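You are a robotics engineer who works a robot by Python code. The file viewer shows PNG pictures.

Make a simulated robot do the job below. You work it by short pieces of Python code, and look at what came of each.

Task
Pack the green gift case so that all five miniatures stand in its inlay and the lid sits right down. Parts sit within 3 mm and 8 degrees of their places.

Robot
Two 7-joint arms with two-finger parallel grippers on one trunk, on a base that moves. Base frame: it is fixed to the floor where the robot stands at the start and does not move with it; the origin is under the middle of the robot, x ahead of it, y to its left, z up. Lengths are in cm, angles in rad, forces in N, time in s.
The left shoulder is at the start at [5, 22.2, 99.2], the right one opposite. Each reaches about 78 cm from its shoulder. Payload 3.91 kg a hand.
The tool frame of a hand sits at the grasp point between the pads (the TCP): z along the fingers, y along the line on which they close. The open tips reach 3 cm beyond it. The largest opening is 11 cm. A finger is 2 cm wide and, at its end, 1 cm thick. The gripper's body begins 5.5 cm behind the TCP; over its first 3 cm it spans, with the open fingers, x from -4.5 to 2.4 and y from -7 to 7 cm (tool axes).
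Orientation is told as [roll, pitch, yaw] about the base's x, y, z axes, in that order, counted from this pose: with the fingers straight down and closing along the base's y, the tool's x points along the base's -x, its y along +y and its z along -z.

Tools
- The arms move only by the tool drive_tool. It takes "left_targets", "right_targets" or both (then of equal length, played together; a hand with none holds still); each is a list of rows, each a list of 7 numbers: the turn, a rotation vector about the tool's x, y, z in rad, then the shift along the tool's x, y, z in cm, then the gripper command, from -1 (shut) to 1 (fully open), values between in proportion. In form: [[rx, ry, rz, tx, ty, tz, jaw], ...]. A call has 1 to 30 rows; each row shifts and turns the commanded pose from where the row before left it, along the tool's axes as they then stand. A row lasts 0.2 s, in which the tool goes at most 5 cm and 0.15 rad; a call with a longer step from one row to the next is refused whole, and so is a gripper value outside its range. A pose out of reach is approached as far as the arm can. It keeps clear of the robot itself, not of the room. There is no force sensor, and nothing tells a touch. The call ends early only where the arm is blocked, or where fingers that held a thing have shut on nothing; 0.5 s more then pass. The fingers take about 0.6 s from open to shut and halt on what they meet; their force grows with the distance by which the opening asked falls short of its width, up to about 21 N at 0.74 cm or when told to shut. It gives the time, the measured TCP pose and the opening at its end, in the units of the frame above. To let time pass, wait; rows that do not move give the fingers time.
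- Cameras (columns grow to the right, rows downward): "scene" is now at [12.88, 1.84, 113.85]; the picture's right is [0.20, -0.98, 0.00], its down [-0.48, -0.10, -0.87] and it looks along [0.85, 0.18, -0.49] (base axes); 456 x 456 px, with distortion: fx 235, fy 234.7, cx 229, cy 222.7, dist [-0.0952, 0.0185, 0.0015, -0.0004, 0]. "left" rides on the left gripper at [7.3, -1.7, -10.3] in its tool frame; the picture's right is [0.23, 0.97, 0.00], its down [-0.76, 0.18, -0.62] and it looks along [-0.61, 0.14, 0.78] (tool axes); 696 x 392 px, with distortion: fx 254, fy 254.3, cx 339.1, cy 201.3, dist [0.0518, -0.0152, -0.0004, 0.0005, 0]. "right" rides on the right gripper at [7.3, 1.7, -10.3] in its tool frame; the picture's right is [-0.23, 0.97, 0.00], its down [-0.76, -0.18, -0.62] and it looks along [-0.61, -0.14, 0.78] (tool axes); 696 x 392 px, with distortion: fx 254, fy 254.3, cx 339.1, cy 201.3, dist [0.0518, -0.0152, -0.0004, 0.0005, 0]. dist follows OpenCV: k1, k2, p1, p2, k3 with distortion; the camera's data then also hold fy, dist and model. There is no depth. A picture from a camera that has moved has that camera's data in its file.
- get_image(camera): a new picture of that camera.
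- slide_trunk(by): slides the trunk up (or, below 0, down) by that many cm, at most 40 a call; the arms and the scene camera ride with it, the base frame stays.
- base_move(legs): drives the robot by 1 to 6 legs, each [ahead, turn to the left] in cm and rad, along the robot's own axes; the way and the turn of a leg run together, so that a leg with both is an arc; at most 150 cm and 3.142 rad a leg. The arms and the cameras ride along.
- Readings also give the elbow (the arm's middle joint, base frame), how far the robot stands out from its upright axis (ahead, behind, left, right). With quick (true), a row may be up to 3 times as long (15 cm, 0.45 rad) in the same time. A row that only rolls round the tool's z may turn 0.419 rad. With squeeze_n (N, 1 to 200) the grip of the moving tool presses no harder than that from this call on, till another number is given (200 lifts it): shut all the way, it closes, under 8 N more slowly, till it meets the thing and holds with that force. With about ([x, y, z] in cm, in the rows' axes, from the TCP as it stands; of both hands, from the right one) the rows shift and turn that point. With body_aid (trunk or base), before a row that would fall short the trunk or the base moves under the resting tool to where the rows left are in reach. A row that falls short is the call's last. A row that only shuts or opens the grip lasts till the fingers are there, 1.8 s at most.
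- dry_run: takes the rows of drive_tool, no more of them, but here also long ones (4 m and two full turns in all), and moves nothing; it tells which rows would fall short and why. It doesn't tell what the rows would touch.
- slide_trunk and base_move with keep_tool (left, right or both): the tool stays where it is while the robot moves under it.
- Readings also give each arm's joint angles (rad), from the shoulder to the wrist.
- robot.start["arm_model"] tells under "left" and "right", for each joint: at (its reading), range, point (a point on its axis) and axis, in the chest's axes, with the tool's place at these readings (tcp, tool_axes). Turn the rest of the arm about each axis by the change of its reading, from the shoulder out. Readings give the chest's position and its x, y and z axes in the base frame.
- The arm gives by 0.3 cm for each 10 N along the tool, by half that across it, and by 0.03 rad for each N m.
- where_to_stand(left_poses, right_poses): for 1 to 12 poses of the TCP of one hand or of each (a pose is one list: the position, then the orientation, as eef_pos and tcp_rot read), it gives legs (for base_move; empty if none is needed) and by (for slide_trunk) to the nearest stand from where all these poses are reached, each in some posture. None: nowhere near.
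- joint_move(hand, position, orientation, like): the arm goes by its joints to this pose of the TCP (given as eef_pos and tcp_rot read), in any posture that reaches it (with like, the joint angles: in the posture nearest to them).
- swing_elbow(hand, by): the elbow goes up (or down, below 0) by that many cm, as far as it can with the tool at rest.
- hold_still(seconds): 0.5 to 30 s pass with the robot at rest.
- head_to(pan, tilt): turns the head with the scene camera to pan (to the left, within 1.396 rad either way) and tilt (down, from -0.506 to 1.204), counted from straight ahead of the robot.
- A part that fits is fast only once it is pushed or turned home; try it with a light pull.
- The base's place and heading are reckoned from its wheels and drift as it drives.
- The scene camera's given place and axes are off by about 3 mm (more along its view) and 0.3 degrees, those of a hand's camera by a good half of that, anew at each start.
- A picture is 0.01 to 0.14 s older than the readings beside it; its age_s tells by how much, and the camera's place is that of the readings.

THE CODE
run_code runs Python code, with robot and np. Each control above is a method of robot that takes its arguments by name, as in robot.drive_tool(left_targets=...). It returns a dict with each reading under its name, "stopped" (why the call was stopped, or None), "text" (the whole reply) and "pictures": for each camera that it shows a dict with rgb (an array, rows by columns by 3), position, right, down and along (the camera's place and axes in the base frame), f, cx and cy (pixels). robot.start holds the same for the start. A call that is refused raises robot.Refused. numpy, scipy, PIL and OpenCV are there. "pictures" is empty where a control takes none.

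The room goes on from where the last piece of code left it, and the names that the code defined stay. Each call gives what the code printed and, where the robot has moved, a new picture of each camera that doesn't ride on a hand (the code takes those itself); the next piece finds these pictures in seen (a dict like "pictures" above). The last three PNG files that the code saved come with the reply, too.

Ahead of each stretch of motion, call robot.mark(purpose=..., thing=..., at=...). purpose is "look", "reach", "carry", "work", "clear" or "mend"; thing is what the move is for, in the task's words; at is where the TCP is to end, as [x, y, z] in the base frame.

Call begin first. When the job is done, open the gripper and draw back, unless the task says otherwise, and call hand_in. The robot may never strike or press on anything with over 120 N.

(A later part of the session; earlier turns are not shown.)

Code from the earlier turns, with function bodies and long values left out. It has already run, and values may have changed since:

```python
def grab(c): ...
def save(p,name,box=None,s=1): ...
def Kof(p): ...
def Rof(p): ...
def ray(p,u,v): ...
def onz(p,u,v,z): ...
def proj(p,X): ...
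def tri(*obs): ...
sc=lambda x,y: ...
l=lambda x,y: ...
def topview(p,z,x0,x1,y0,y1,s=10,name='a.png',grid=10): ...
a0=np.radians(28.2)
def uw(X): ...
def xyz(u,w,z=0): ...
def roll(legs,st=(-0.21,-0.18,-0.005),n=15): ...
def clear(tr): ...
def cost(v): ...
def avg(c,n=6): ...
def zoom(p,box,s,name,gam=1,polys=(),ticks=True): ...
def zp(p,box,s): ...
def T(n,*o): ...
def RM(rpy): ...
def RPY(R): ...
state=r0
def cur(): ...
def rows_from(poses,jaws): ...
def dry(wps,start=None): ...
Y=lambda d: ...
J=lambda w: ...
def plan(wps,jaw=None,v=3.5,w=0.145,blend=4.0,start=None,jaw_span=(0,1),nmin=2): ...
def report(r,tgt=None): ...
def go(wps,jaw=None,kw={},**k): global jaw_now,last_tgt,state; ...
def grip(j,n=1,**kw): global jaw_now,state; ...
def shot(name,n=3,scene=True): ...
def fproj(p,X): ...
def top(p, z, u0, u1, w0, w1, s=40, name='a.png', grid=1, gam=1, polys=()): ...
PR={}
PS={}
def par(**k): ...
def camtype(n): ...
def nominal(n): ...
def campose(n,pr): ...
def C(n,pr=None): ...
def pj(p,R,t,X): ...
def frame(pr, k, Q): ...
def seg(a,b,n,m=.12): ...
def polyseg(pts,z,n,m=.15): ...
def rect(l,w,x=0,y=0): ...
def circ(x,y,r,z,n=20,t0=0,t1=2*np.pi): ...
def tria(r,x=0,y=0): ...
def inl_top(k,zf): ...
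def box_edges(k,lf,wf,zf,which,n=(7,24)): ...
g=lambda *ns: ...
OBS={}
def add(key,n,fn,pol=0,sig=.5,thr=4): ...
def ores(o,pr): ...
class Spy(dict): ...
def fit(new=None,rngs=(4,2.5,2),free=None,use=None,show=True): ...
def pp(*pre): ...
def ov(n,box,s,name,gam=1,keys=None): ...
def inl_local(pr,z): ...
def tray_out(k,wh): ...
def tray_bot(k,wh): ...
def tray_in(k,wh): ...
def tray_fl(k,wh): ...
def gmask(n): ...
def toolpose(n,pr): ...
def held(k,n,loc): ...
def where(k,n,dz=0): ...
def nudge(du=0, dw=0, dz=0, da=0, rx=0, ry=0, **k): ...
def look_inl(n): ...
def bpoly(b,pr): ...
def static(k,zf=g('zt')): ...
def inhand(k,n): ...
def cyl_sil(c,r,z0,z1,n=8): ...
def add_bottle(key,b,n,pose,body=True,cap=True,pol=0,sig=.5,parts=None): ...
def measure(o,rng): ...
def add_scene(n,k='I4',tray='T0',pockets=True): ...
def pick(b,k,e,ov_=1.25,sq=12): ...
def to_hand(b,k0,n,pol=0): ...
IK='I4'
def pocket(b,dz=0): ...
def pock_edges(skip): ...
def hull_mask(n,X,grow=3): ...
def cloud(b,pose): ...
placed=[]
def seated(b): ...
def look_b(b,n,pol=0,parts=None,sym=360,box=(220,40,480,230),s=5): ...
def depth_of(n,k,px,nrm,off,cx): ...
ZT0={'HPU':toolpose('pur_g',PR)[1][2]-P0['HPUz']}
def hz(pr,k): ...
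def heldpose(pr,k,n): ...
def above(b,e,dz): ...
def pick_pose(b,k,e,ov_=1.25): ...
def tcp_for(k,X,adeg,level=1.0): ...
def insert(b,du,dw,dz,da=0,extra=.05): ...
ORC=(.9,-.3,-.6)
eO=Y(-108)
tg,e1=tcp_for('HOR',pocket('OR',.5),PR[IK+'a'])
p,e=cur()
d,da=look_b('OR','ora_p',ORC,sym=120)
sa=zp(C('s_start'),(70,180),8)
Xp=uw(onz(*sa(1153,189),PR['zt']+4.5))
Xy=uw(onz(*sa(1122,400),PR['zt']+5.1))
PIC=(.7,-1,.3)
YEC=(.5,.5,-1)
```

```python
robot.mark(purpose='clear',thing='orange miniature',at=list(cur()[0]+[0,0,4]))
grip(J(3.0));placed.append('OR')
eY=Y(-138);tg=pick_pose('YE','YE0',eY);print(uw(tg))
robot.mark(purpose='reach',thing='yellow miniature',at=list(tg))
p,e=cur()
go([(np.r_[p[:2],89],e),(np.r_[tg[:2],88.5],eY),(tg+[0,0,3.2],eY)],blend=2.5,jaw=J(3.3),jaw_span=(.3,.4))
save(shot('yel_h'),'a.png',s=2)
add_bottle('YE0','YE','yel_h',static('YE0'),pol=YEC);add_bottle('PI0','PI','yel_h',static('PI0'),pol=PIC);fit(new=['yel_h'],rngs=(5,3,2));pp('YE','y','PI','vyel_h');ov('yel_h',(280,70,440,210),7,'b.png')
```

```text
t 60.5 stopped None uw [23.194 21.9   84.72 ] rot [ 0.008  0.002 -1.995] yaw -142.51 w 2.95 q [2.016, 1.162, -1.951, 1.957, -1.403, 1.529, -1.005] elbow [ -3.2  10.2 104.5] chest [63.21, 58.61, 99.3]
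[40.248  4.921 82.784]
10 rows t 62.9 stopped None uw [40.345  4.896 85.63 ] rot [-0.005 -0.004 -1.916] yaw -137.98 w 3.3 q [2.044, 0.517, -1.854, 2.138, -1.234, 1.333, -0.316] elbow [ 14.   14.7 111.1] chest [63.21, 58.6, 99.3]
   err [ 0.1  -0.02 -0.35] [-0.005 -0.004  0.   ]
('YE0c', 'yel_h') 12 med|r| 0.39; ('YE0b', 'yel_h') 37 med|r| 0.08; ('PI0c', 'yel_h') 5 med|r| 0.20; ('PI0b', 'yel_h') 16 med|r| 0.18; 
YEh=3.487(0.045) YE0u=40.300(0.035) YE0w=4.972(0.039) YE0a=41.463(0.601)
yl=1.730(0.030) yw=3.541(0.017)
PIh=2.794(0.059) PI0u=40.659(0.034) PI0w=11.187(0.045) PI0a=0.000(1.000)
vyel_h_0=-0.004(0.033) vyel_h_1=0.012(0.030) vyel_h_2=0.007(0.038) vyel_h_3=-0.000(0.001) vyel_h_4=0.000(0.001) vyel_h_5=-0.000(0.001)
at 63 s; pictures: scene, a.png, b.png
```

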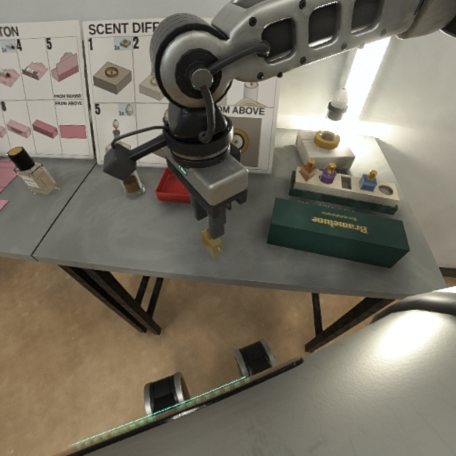

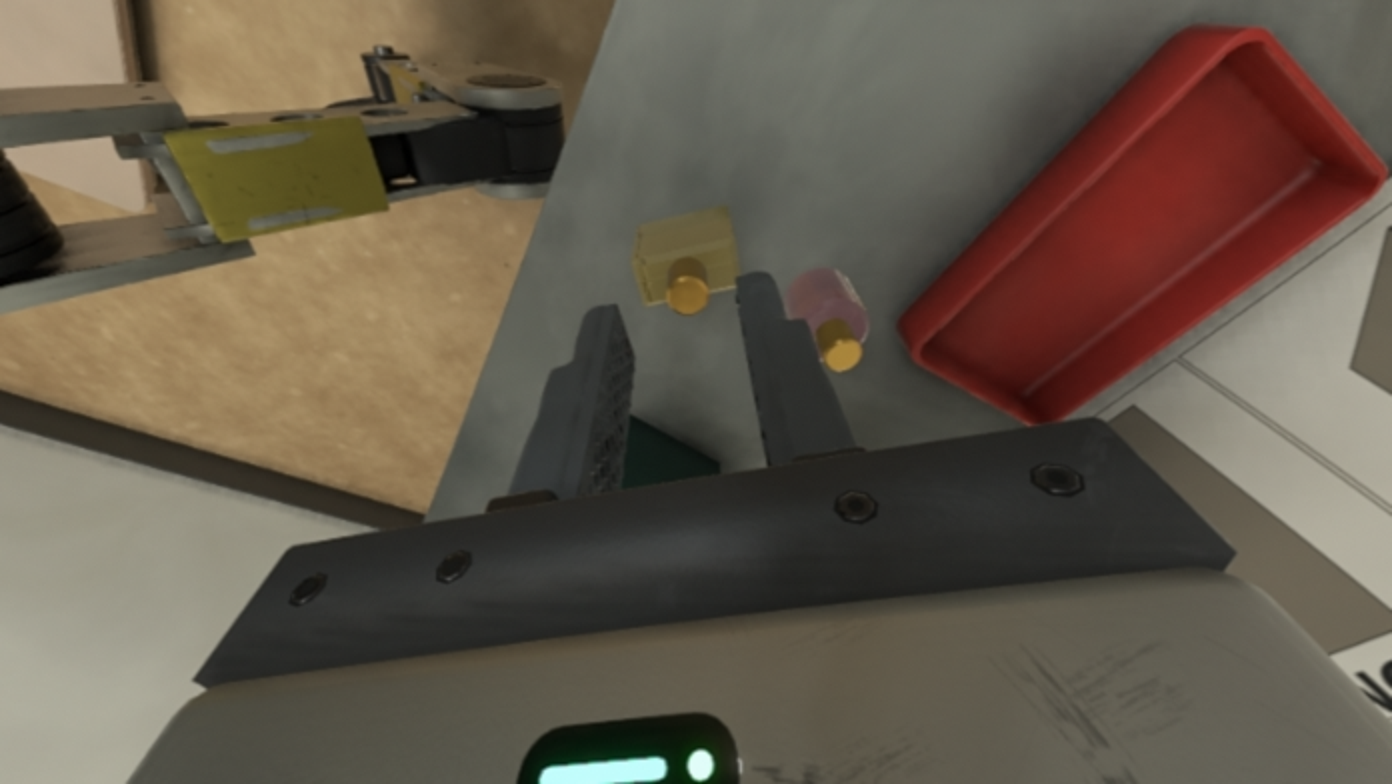

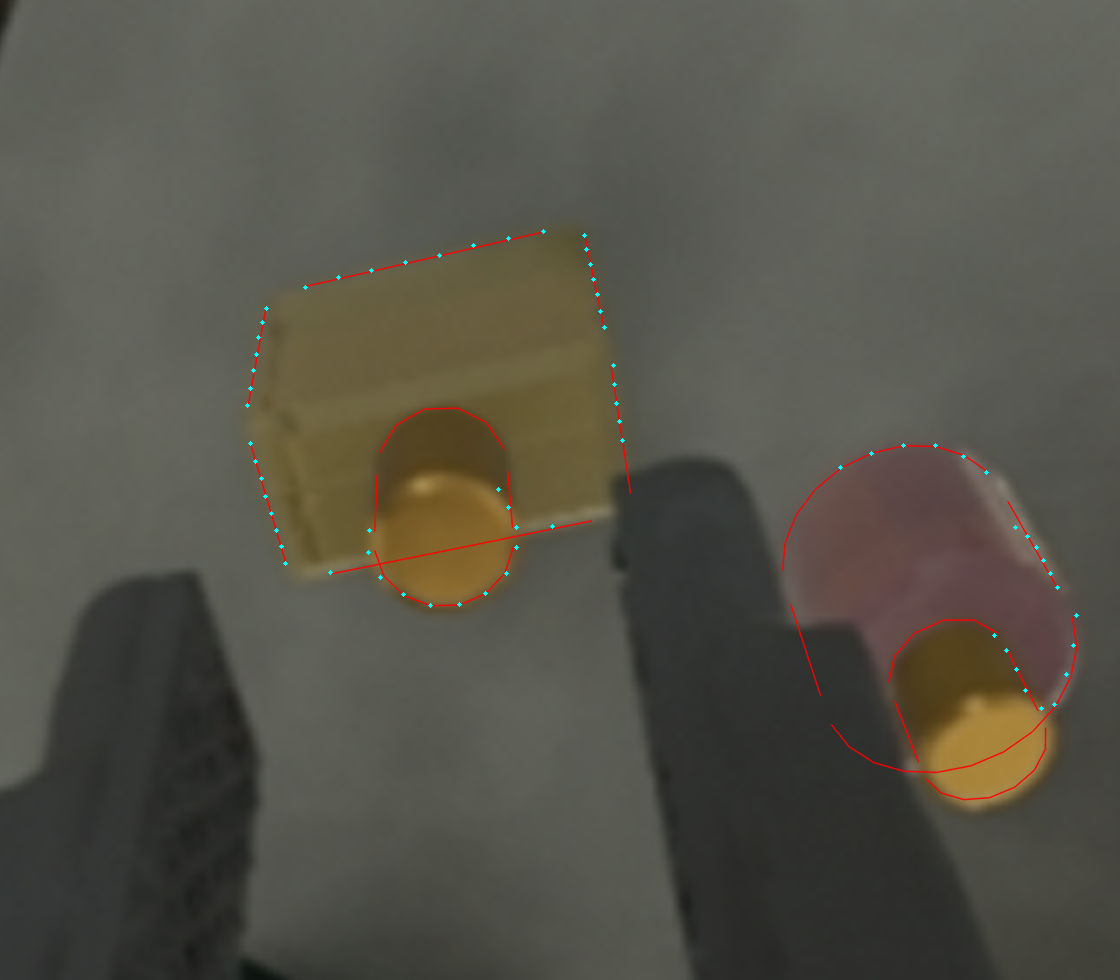

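```python
pick('YE','YE0',eY,1.2)
shot('yel_g')
to_hand('YE','YE0','yel_g',YEC);ZT0['HYE']=PR['zt'];ov('yel_g',(280,80,400,200),8,'c.png')
assert 1.1<state['right_gripper_width']<1.5
PS['HYErx']=.4;PS['HYEry']=.5
tg,e1=tcp_for('HYE',pocket('YE',.55),PR[IK+'a']);print(uw(tg),np.degrees(e1-[0,0,a0]))
robot.mark(purpose='carry',thing='yellow miniature',at=list(tg-[0,0,2]))
p,e=cur()
go([(np.r_[p[:2],91.5],e),(np.r_[tg[:2],92],e1),(tg,e1)],v=3.2,blend=3)
d,da=look_b('YE','yel_p',YEC,sym=180)
```

```text
4 rows t 63.9 stopped None uw [40.246  4.934 82.95 ] rot [-0.003 -0.002 -1.916] yaw -137.98 w 3.3 q [1.991, 0.513, -1.897, 2.155, -1.316, 1.288, -0.295] elbow [ 14.3  15.  109.8] chest [63.21, 58.61, 99.3]
   err [-0.05 -0.04  0.12] [-0.003 -0.002  0.   ]
t 65.4 stopped None uw [40.242  4.92  82.96 ] rot [-0.003 -0.004 -1.914] yaw -137.86 w 1.25 q [1.991, 0.513, -1.897, 2.155, -1.316, 1.288, -0.295] elbow [ 14.3  15.  109.8] chest [63.21, 58.61, 99.3]
('YE1c', 'yel_g') 2 med|r| 0.16; ('YE1b', 'yel_g') 23 med|r| 0.10; 
YE0u=40.300(0.035) YE0w=4.972(0.038) YE0a=41.523(0.595)
YE1u=40.213(0.050) YE1w=4.905(0.048) YE1a=41.716(0.726)
HYEx=0.009(0.000) HYEy=0.014(0.000) HYEz=7.037(0.000) HYErx=-0.180(0.000) HYEry=0.138(0.000) HYEa=-0.366(0.000)
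[15.267 20.929 87.167] [  -0.18    -0.138 -187.506]
15 rows t 68.8 stopped None uw [15.148 21.035 87.08 ] rot [-0.008 -0.003 -2.779] yaw -187.42 w 1.25 q [2.155, 1.417, -1.969, 2.009, -1.408, 1.705, -0.391] elbow [ -8.6   5.3 102.3] chest [63.16, 58.74, 99.21]
   err [-0.12  0.11 -0.09] [-0.005 -0.001  0.001]
('HYEc', 'yel_p') 2 med|r| 0.19; ('HYEb', 'yel_p') 22 med|r| 0.17; ('I4', 'yel_p') 31 med|r| 0.25; ('I4', 's_yel_p') 39 med|r| 0.13; ('D0t', 's_yel_p') 52 med|r| 0.11; ('D0b', 's_yel_p') 31 med|r| 0.08; 
I4u=15.287(0.022) I4w=20.911(0.023) I4a=-7.854(0.059)
iz=0.811(0.022)
HYEx=0.022(0.027) HYEy=0.026(0.023) HYEz=7.032(0.020) HYErx=-0.122(0.332) HYEry=0.092(0.359) HYEa=-0.756(0.698)
bottle [15.128 20.979 80.021] [ 0.348  0.069 -8.152] to pocket [ 0.159 -0.068 -0.401] da 0.29788920433951205
at 69 s; pictures: scene, c.png, a.png, b.png
```

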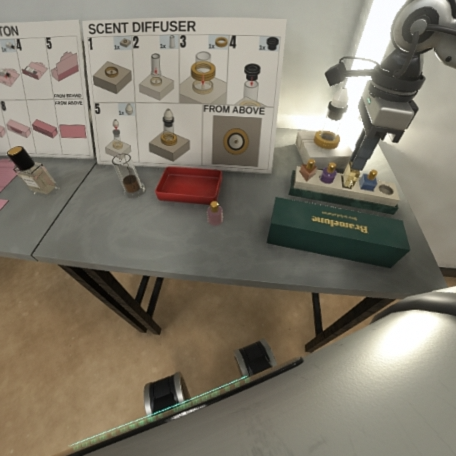

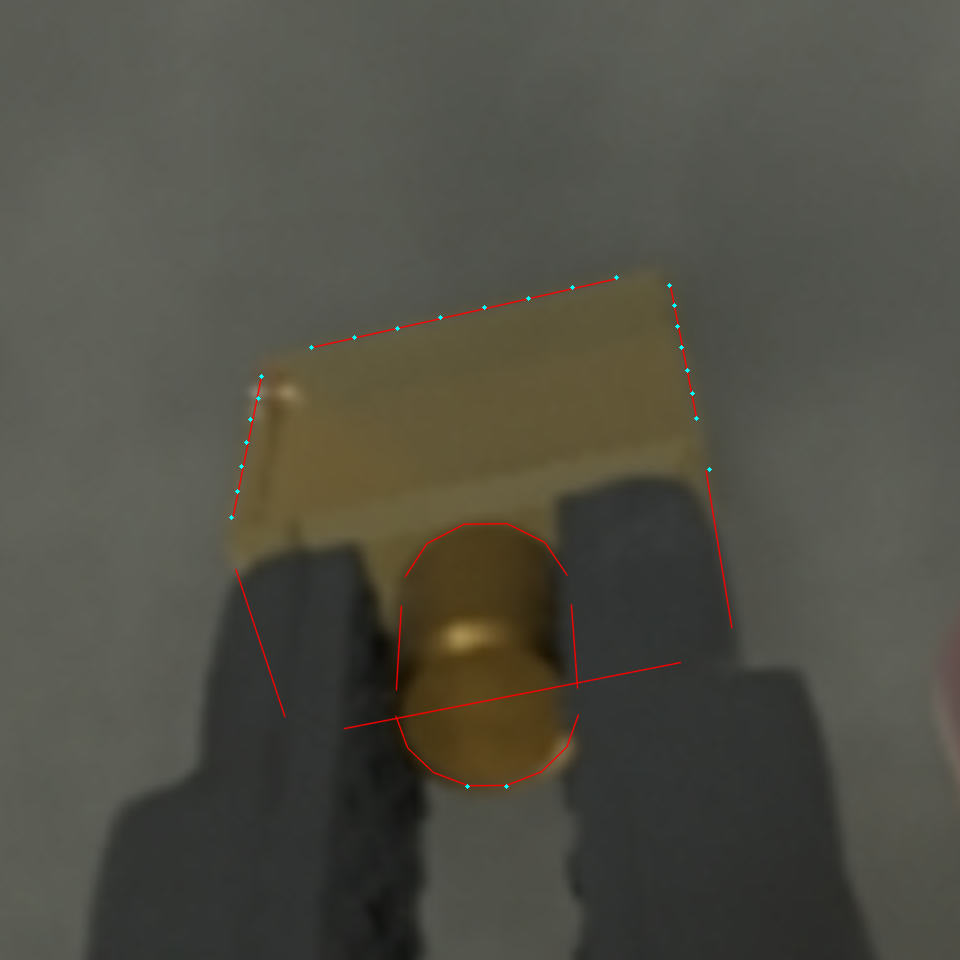

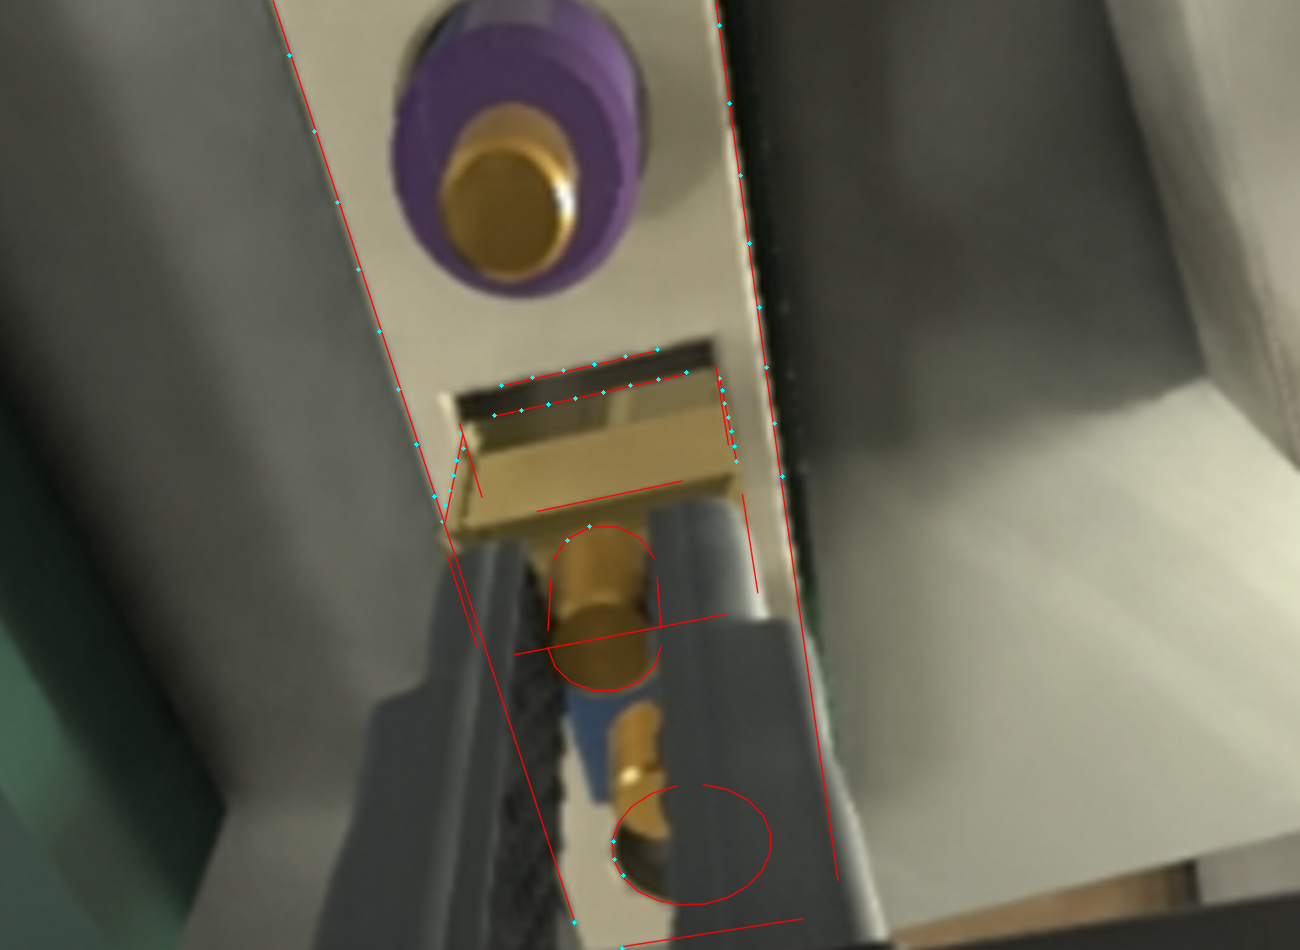

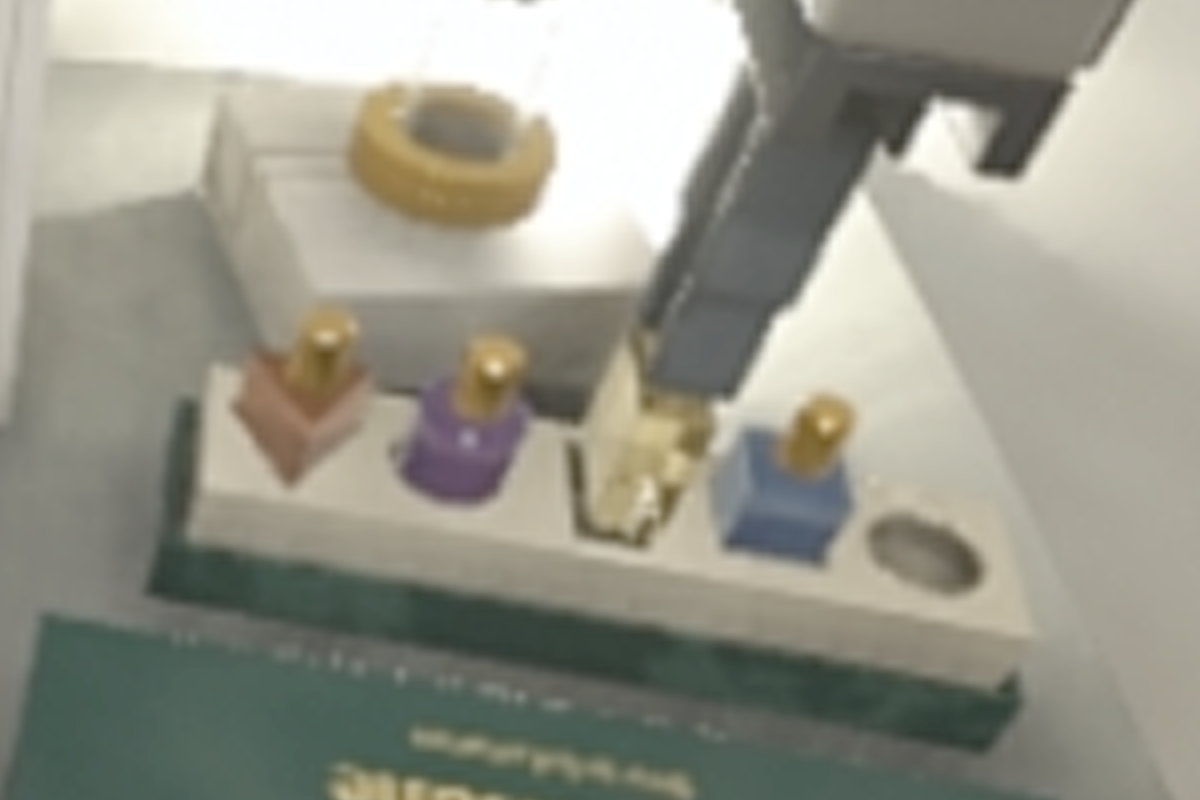

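```python
insert('YE',d[0],d[1],d[2],da,extra=0)
```

```text
6 rows t 70.3 stopped None uw [15.355 21.135 85.28 ] rot [-0.008 -0.003 -2.778] yaw -187.37 w 1.25 q [2.114, 1.421, -1.984, 2.025, -1.438, 1.653, -0.384] elbow [ -8.8   5.3 101.7] chest [63.16, 58.75, 99.21]
   err [0.05 0.17 0.1 ] [ 0.     0.    -0.004]
(array([15.413, 20.989, 78.251]), array([ 0.41 ,  0.012, -8.076])) [15.287 20.911 78.12 ]
at 70 s; pictures: scene, a.png, b.png
```

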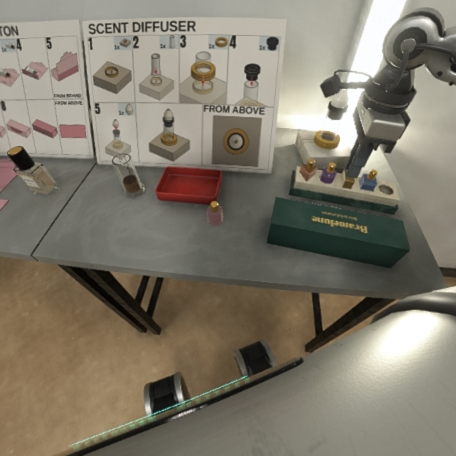

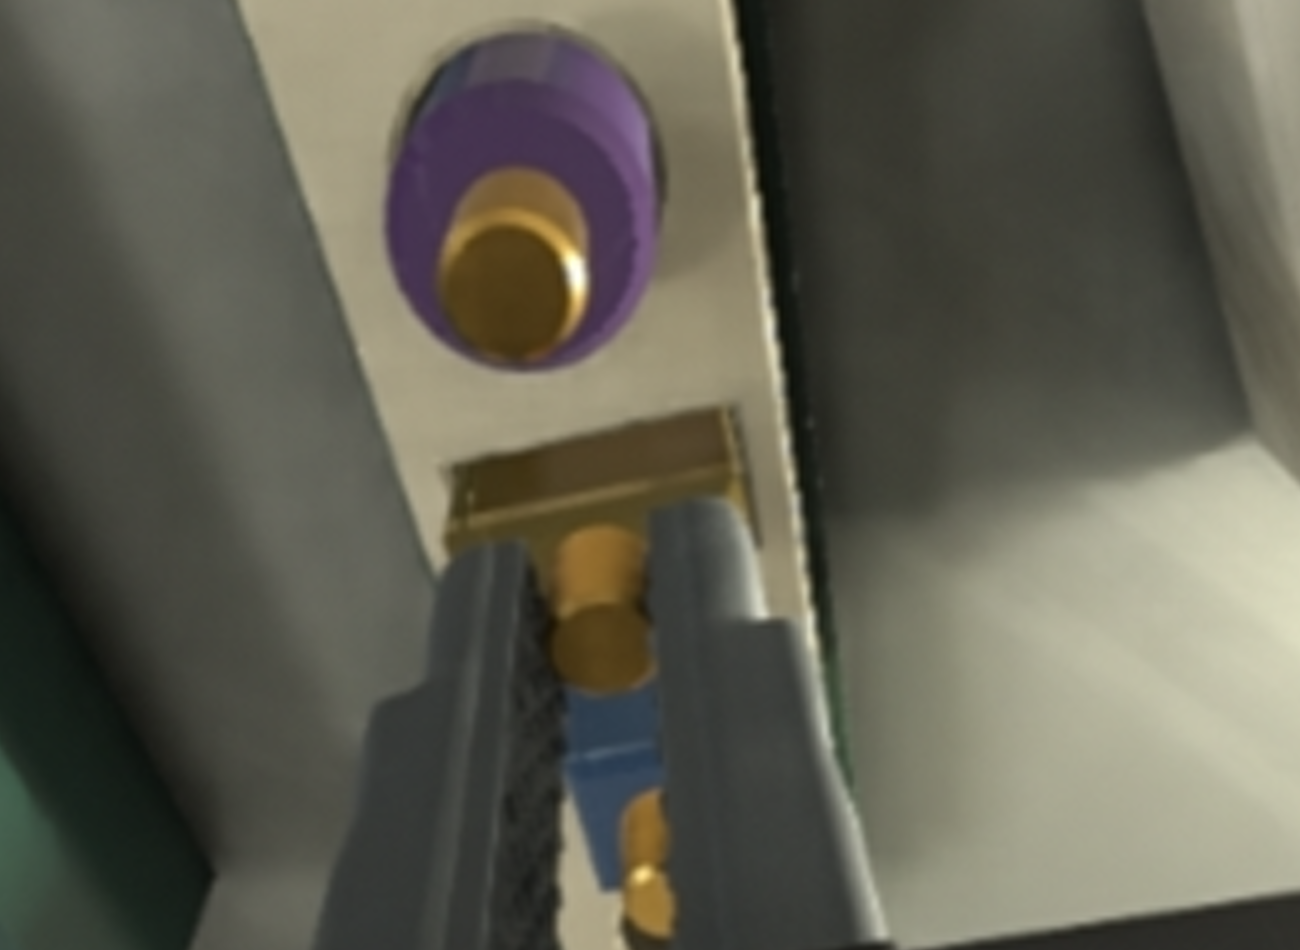

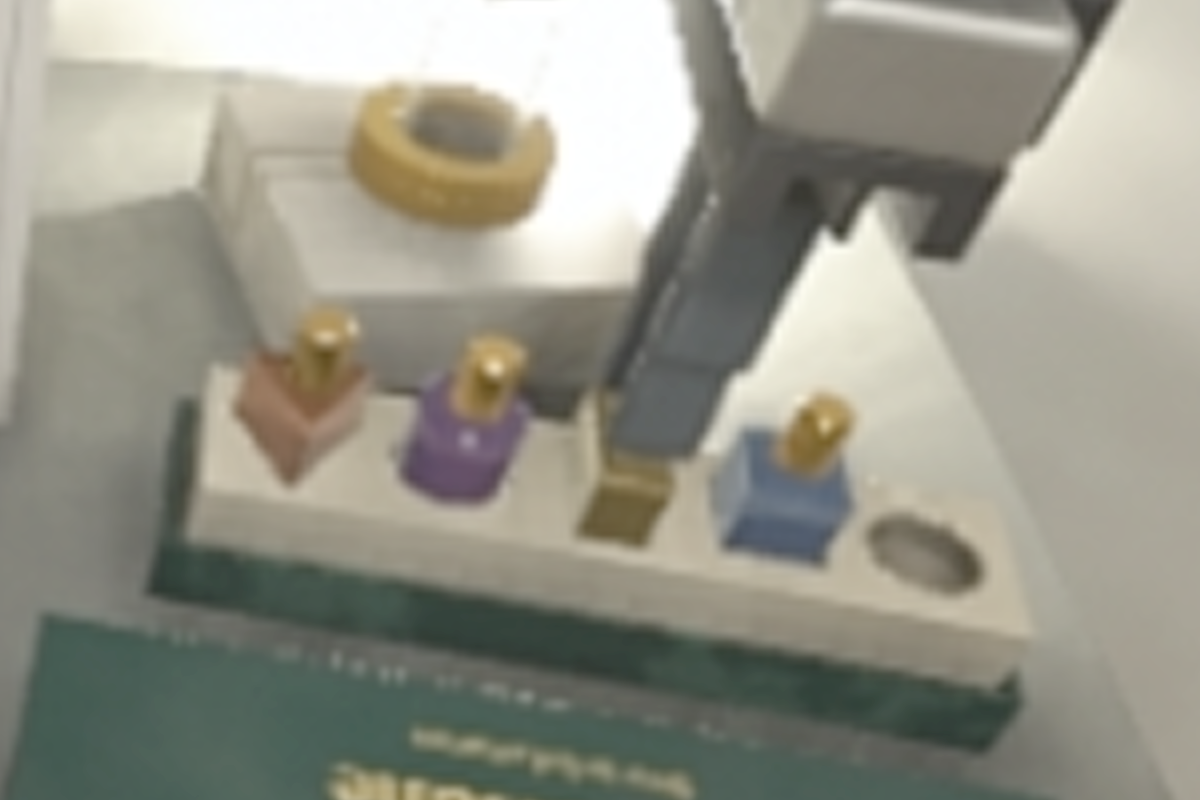

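```python
robot.mark(purpose='clear',thing='yellow miniature',at=list(cur()[0]+[0,0,4]))
grip(J(3.3));placed.append('YE')
eP=Y(-187.5);tg=pick_pose('PI','PI0',eP);print(uw(tg))
robot.mark(purpose='reach',thing='pink miniature',at=list(tg))
p,e=cur()
go([(np.r_[p[:2],89.5],e),(np.r_[tg[:2],88.3],eP),(tg+[0,0,3.2],eP)],blend=2.5)
save(shot('pin_h'),'a.png',s=2)
add_bottle('PI0','PI','pin_h',static('PI0'),pol=PIC);OBS['PI0b','pin_h']['thr']=1.5;fit(new=['pin_h'],rngs=(5,3,2));pp('PI','vpin_h');ov('pin_h',(280,70,440,210),7,'b.png')
```

```text
t 70.9 stopped None uw [15.35  21.166 85.28 ] rot [-0.008 -0.003 -2.779] yaw -187.42 w 3.23 q [2.114, 1.421, -1.984, 2.023, -1.438, 1.653, -0.386] elbow [ -8.8   5.3 101.7] chest [63.16, 58.75, 99.21]
[40.668 11.201 82.112]
11 rows t 73.5 stopped None uw [40.665 10.923 85.35 ] rot [ 0.001  0.006 -2.779] yaw -187.42 w 3.23 q [2.04, 0.567, -1.929, 1.981, -1.241, 1.335, 0.328] elbow [ 12.4  14.9 110.4] chest [63.25, 58.56, 99.18]
   err [-0.   -0.28  0.04] [0.001 0.006 0.001]
('PI0c', 'pin_h') 20 med|r| 0.38; ('PI0b', 'pin_h') 32 med|r| 0.33; 
PIh=2.943(0.040) PI0u=40.665(0.029) PI0w=11.213(0.033) PI0a=0.000(1.000)
vpin_h_0=-0.027(0.030) vpin_h_1=-0.006(0.030) vpin_h_2=0.020(0.037) vpin_h_3=-0.000(0.001) vpin_h_4=-0.000(0.001) vpin_h_5=-0.000(0.001)
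at 74 s; pictures: scene, a.png, b.png
```

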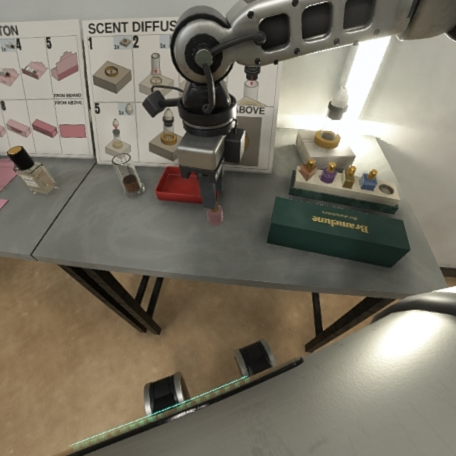

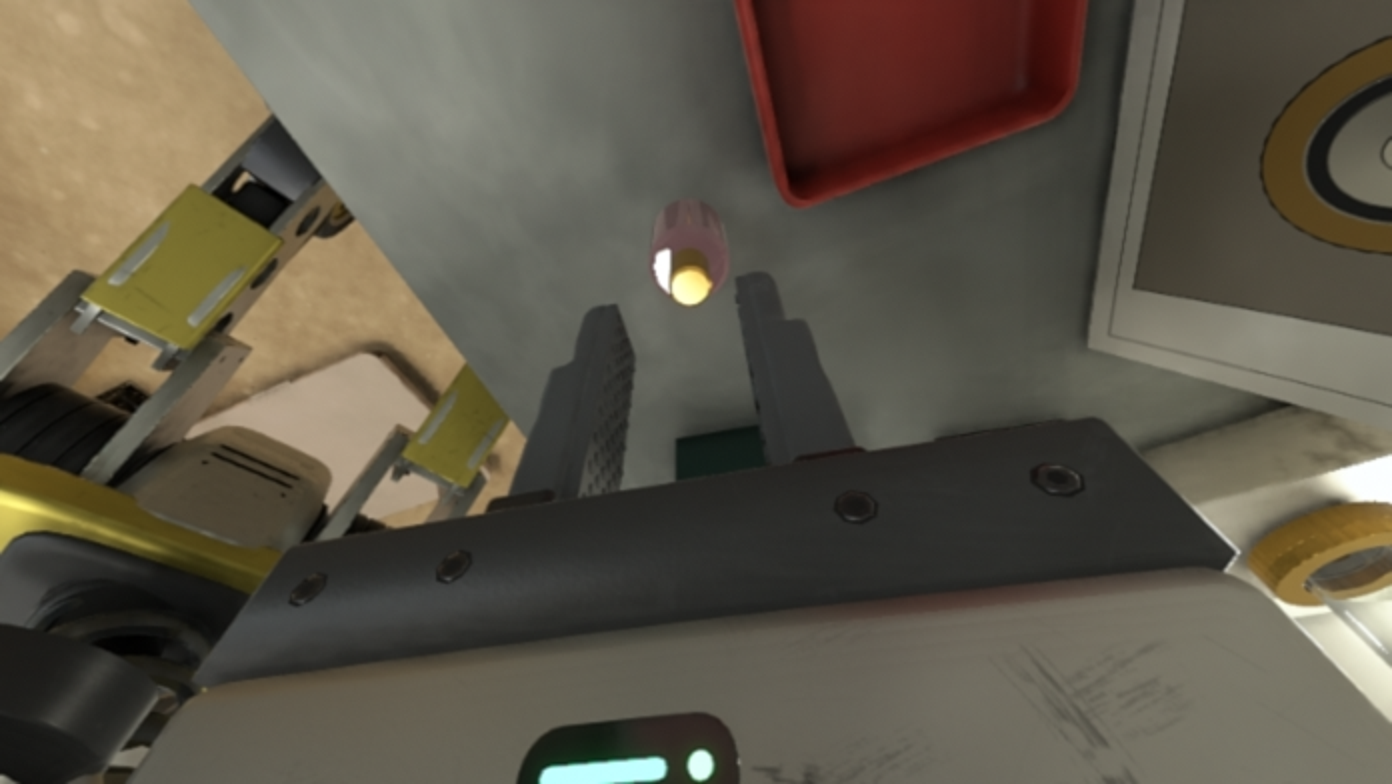

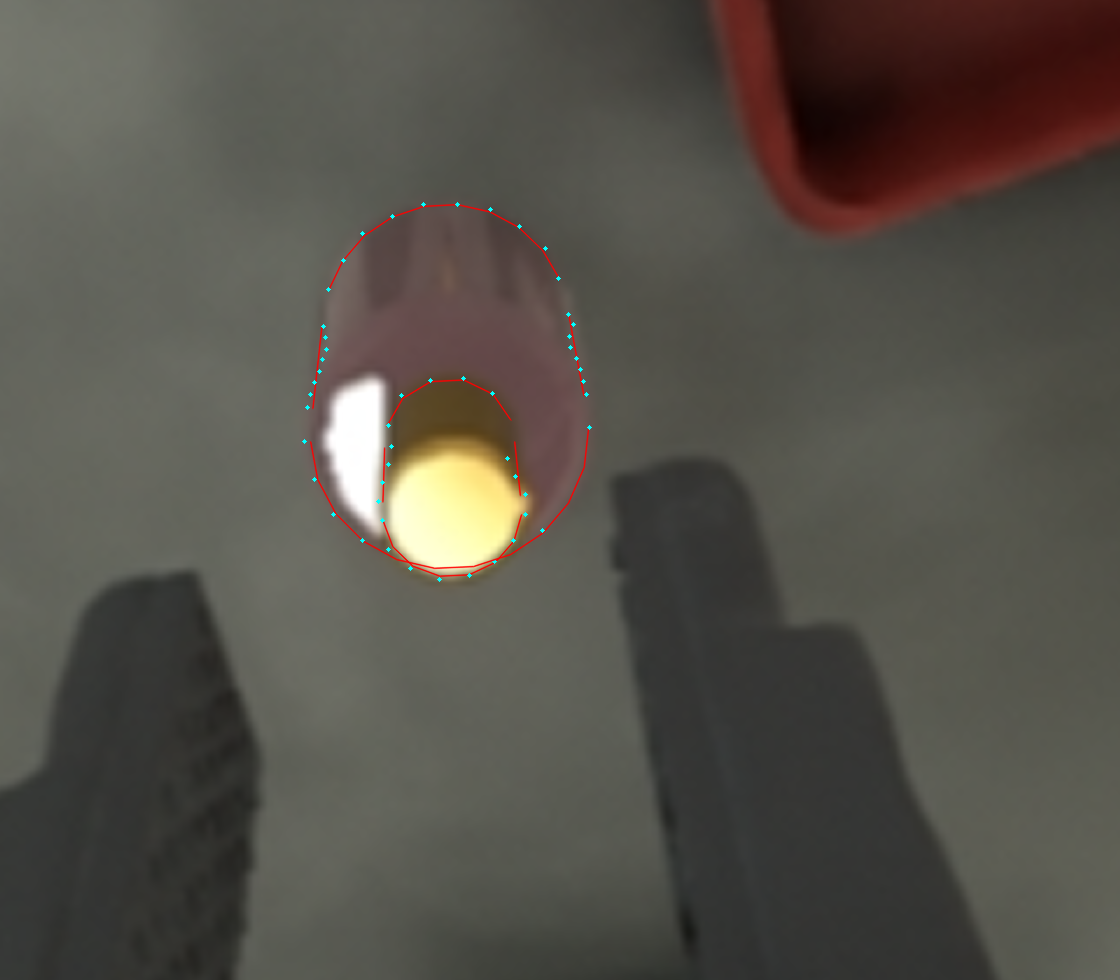

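```python
pick('PI','PI0',eP,1.25)
shot('pin_g')
to_hand('PI','PI0','pin_g',PIC);ZT0['HPI']=PR['zt'];ov('pin_g',(280,80,400,200),8,'c.png')
assert 1.1<state['right_gripper_width']<1.5
PS['HPIrx']=.4;PS['HPIry']=.5
e1=eP;tg=above('PI',e1,.6);print(uw(tg))
robot.mark(purpose='carry',thing='pink miniature',at=list(tg-[0,0,1.5]))
p,e=cur()
go([(np.r_[p[:2],90.8],e),(np.r_[tg[:2],91.5],e1),(tg,e1)],v=3.4,blend=2.8)
d,da=look_b('PI','pin_p',PIC)
```

```text
4 rows t 74.8 stopped None uw [40.667 11.173 82.25 ] rot [ 0.005 -0.005 -2.778] yaw -187.37 w 3.23 q [1.981, 0.553, -1.969, 1.983, -1.314, 1.286, 0.346] elbow [ 13.1  15.6 109. ] chest [63.25, 58.56, 99.18]
   err [ 0.   -0.04 -0.01] [ 0.005 -0.005  0.002]
t 76.2 stopped None uw [40.672 11.165 82.24 ] rot [ 0.005 -0.005 -2.778] yaw -187.37 w 1.28 q [1.979, 0.553, -1.969, 1.983, -1.314, 1.286, 0.346] elbow [ 13.1  15.6 109. ] chest [63.25, 58.56, 99.18]
('PI1c', 'pin_g') 4 med|r| 0.20; ('PI1b', 'pin_g') 16 med|r| 0.19; 
PI0u=40.663(0.029) PI0w=11.213(0.033) PI0a=-0.000(1.000)
PI1u=40.717(0.049) PI1w=11.246(0.047) PI1a=0.000(6.000)
HPIx=0.035(0.000) HPIy=0.042(0.000) HPIz=6.148(0.000) HPIrx=0.225(0.000) HPIry=0.206(0.000) HPIa=7.309(0.000)
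[ 7.348 19.774 86.374]
16 rows t 79.9 stopped None uw [ 7.234 19.776 86.17 ] rot [-0.003  0.006 -2.784] yaw -187.71 w 1.28 q [2.173, 1.679, -1.922, 2.033, -1.508, 1.819, -0.597] elbow [-12.1  -0.6  97.7] chest [63.31, 58.68, 99.17]
   err [-0.11  0.   -0.2 ] [-0.003  0.006 -0.004]
('HPIc', 'pin_p') 5 med|r| 0.15; ('HPIb', 'pin_p') 16 med|r| 0.20; ('I4', 'pin_p') 26 med|r| 0.27; ('I4', 's_pin_p') 14 med|r| 0.11; ('D0t', 's_pin_p') 55 med|r| 0.09; ('D0b', 's_pin_p') 31 med|r| 0.06; 
I4u=15.286(0.020) I4w=20.896(0.021) I4a=-7.861(0.057)
iz=0.829(0.022)
HPIx=0.065(0.023) HPIy=0.042(0.020) HPIz=6.148(0.020) HPIrx=0.077(0.324) HPIry=0.136(0.363) HPIa=7.309(2.000)
bottle [ 7.416 19.87  79.958] [ 0.208 -0.551 -0.406] to pocket [-0.039 -0.065 -0.318] da -7.455063149570037
at 80 s; pictures: scene, c.png, a.png, b.png
```

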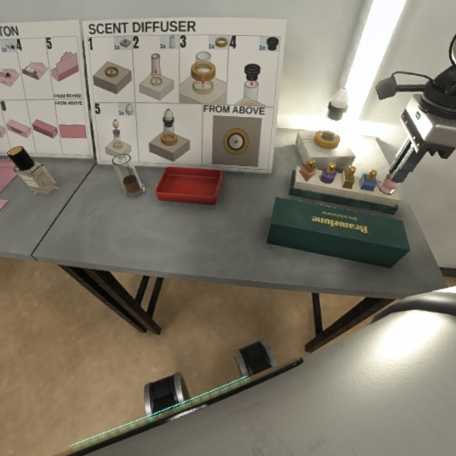

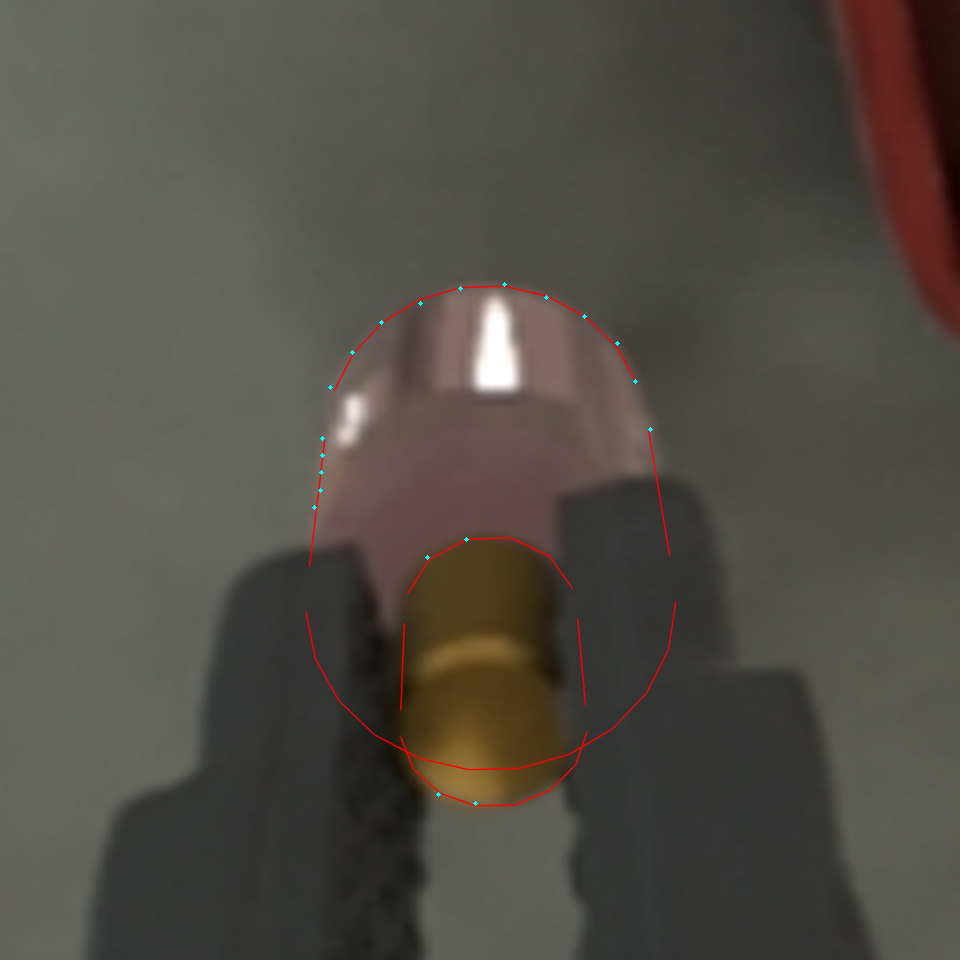

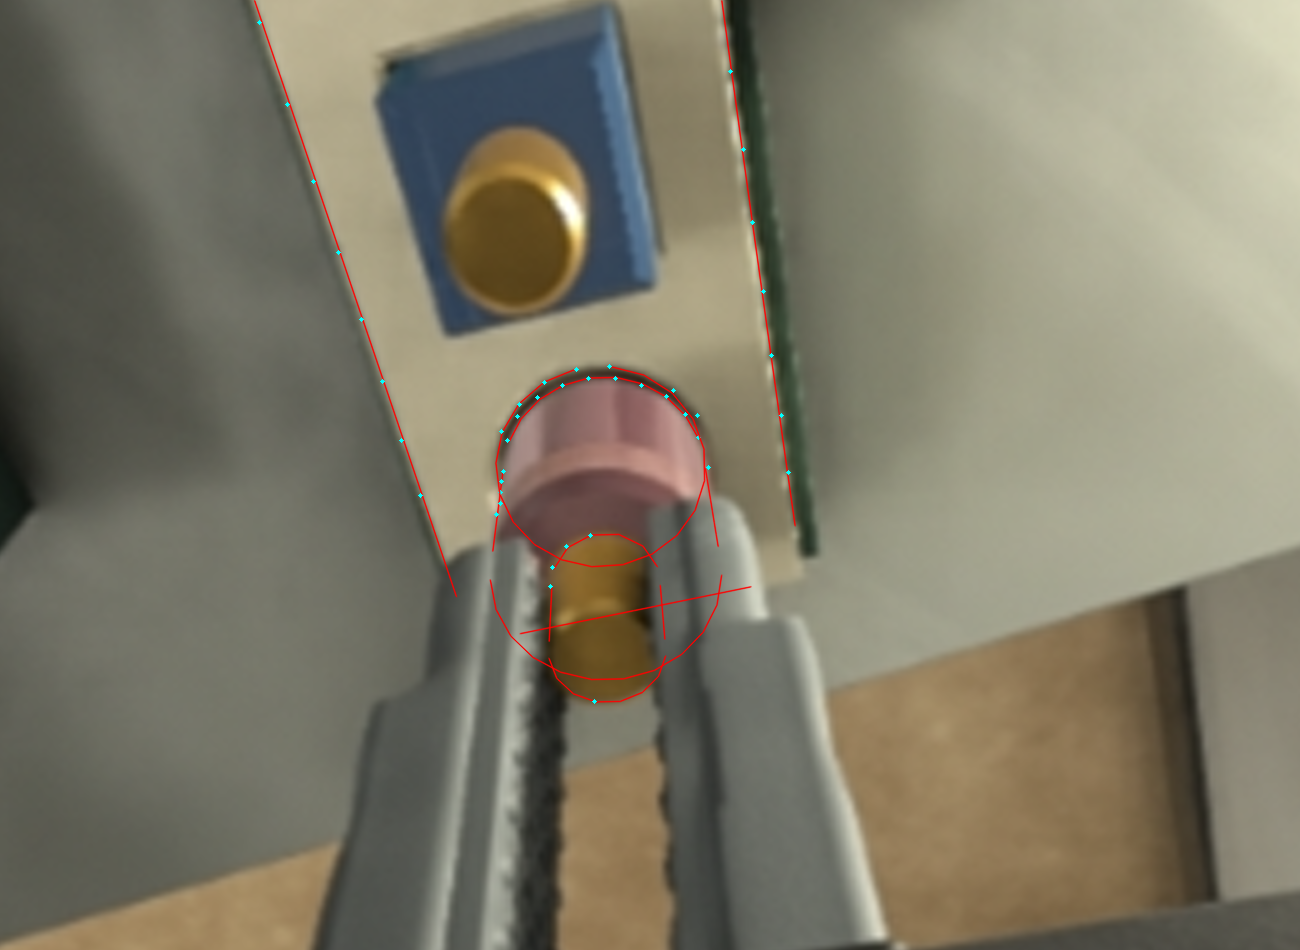

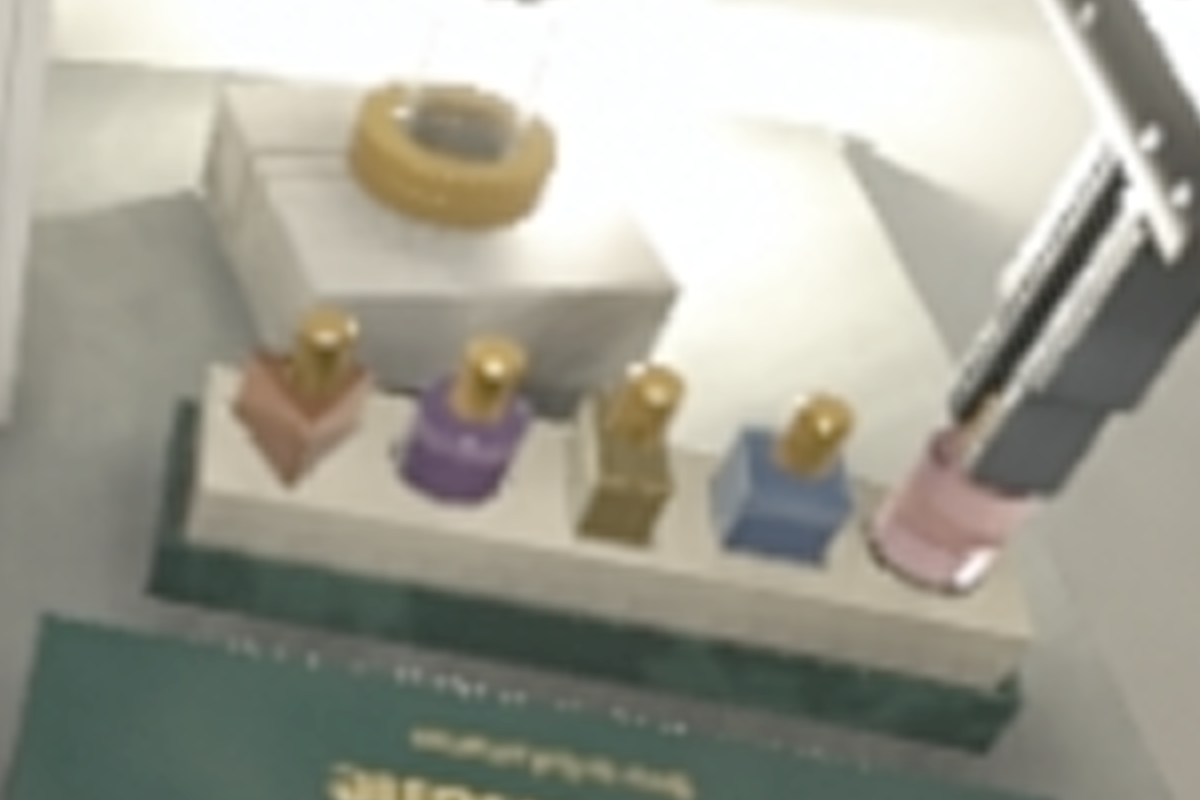

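```python
insert('PI',d[0]*.5,d[1]*.8,d[2],0,extra=0)
pp('D0','l','zt')
```

```text
4 rows t 81.1 stopped None uw [ 7.265 19.781 85.06 ] rot [-0.005  0.006 -2.785] yaw -187.77 w 1.28 q [2.264, 1.696, -2.039, 2.042, -1.534, 1.803, -0.599] elbow [-12.2  -0.5  97.2] chest [63.31, 58.68, 99.17]
   err [0.05 0.06 0.11] [-0.002  0.    -0.001]
(array([ 7.416, 19.752, 78.85 ]), array([ 0.283, -0.515, -0.453])) [ 7.377 19.804 78.74 ]
D0u=19.776(0.024) D0w=8.410(0.023) D0a=-7.846(0.061)
lL=21.569(0.025) lW=5.972(0.010) lH=5.755(0.017)
zt=75.977(0.105)
at 81 s; pictures: scene, a.png, b.png
```

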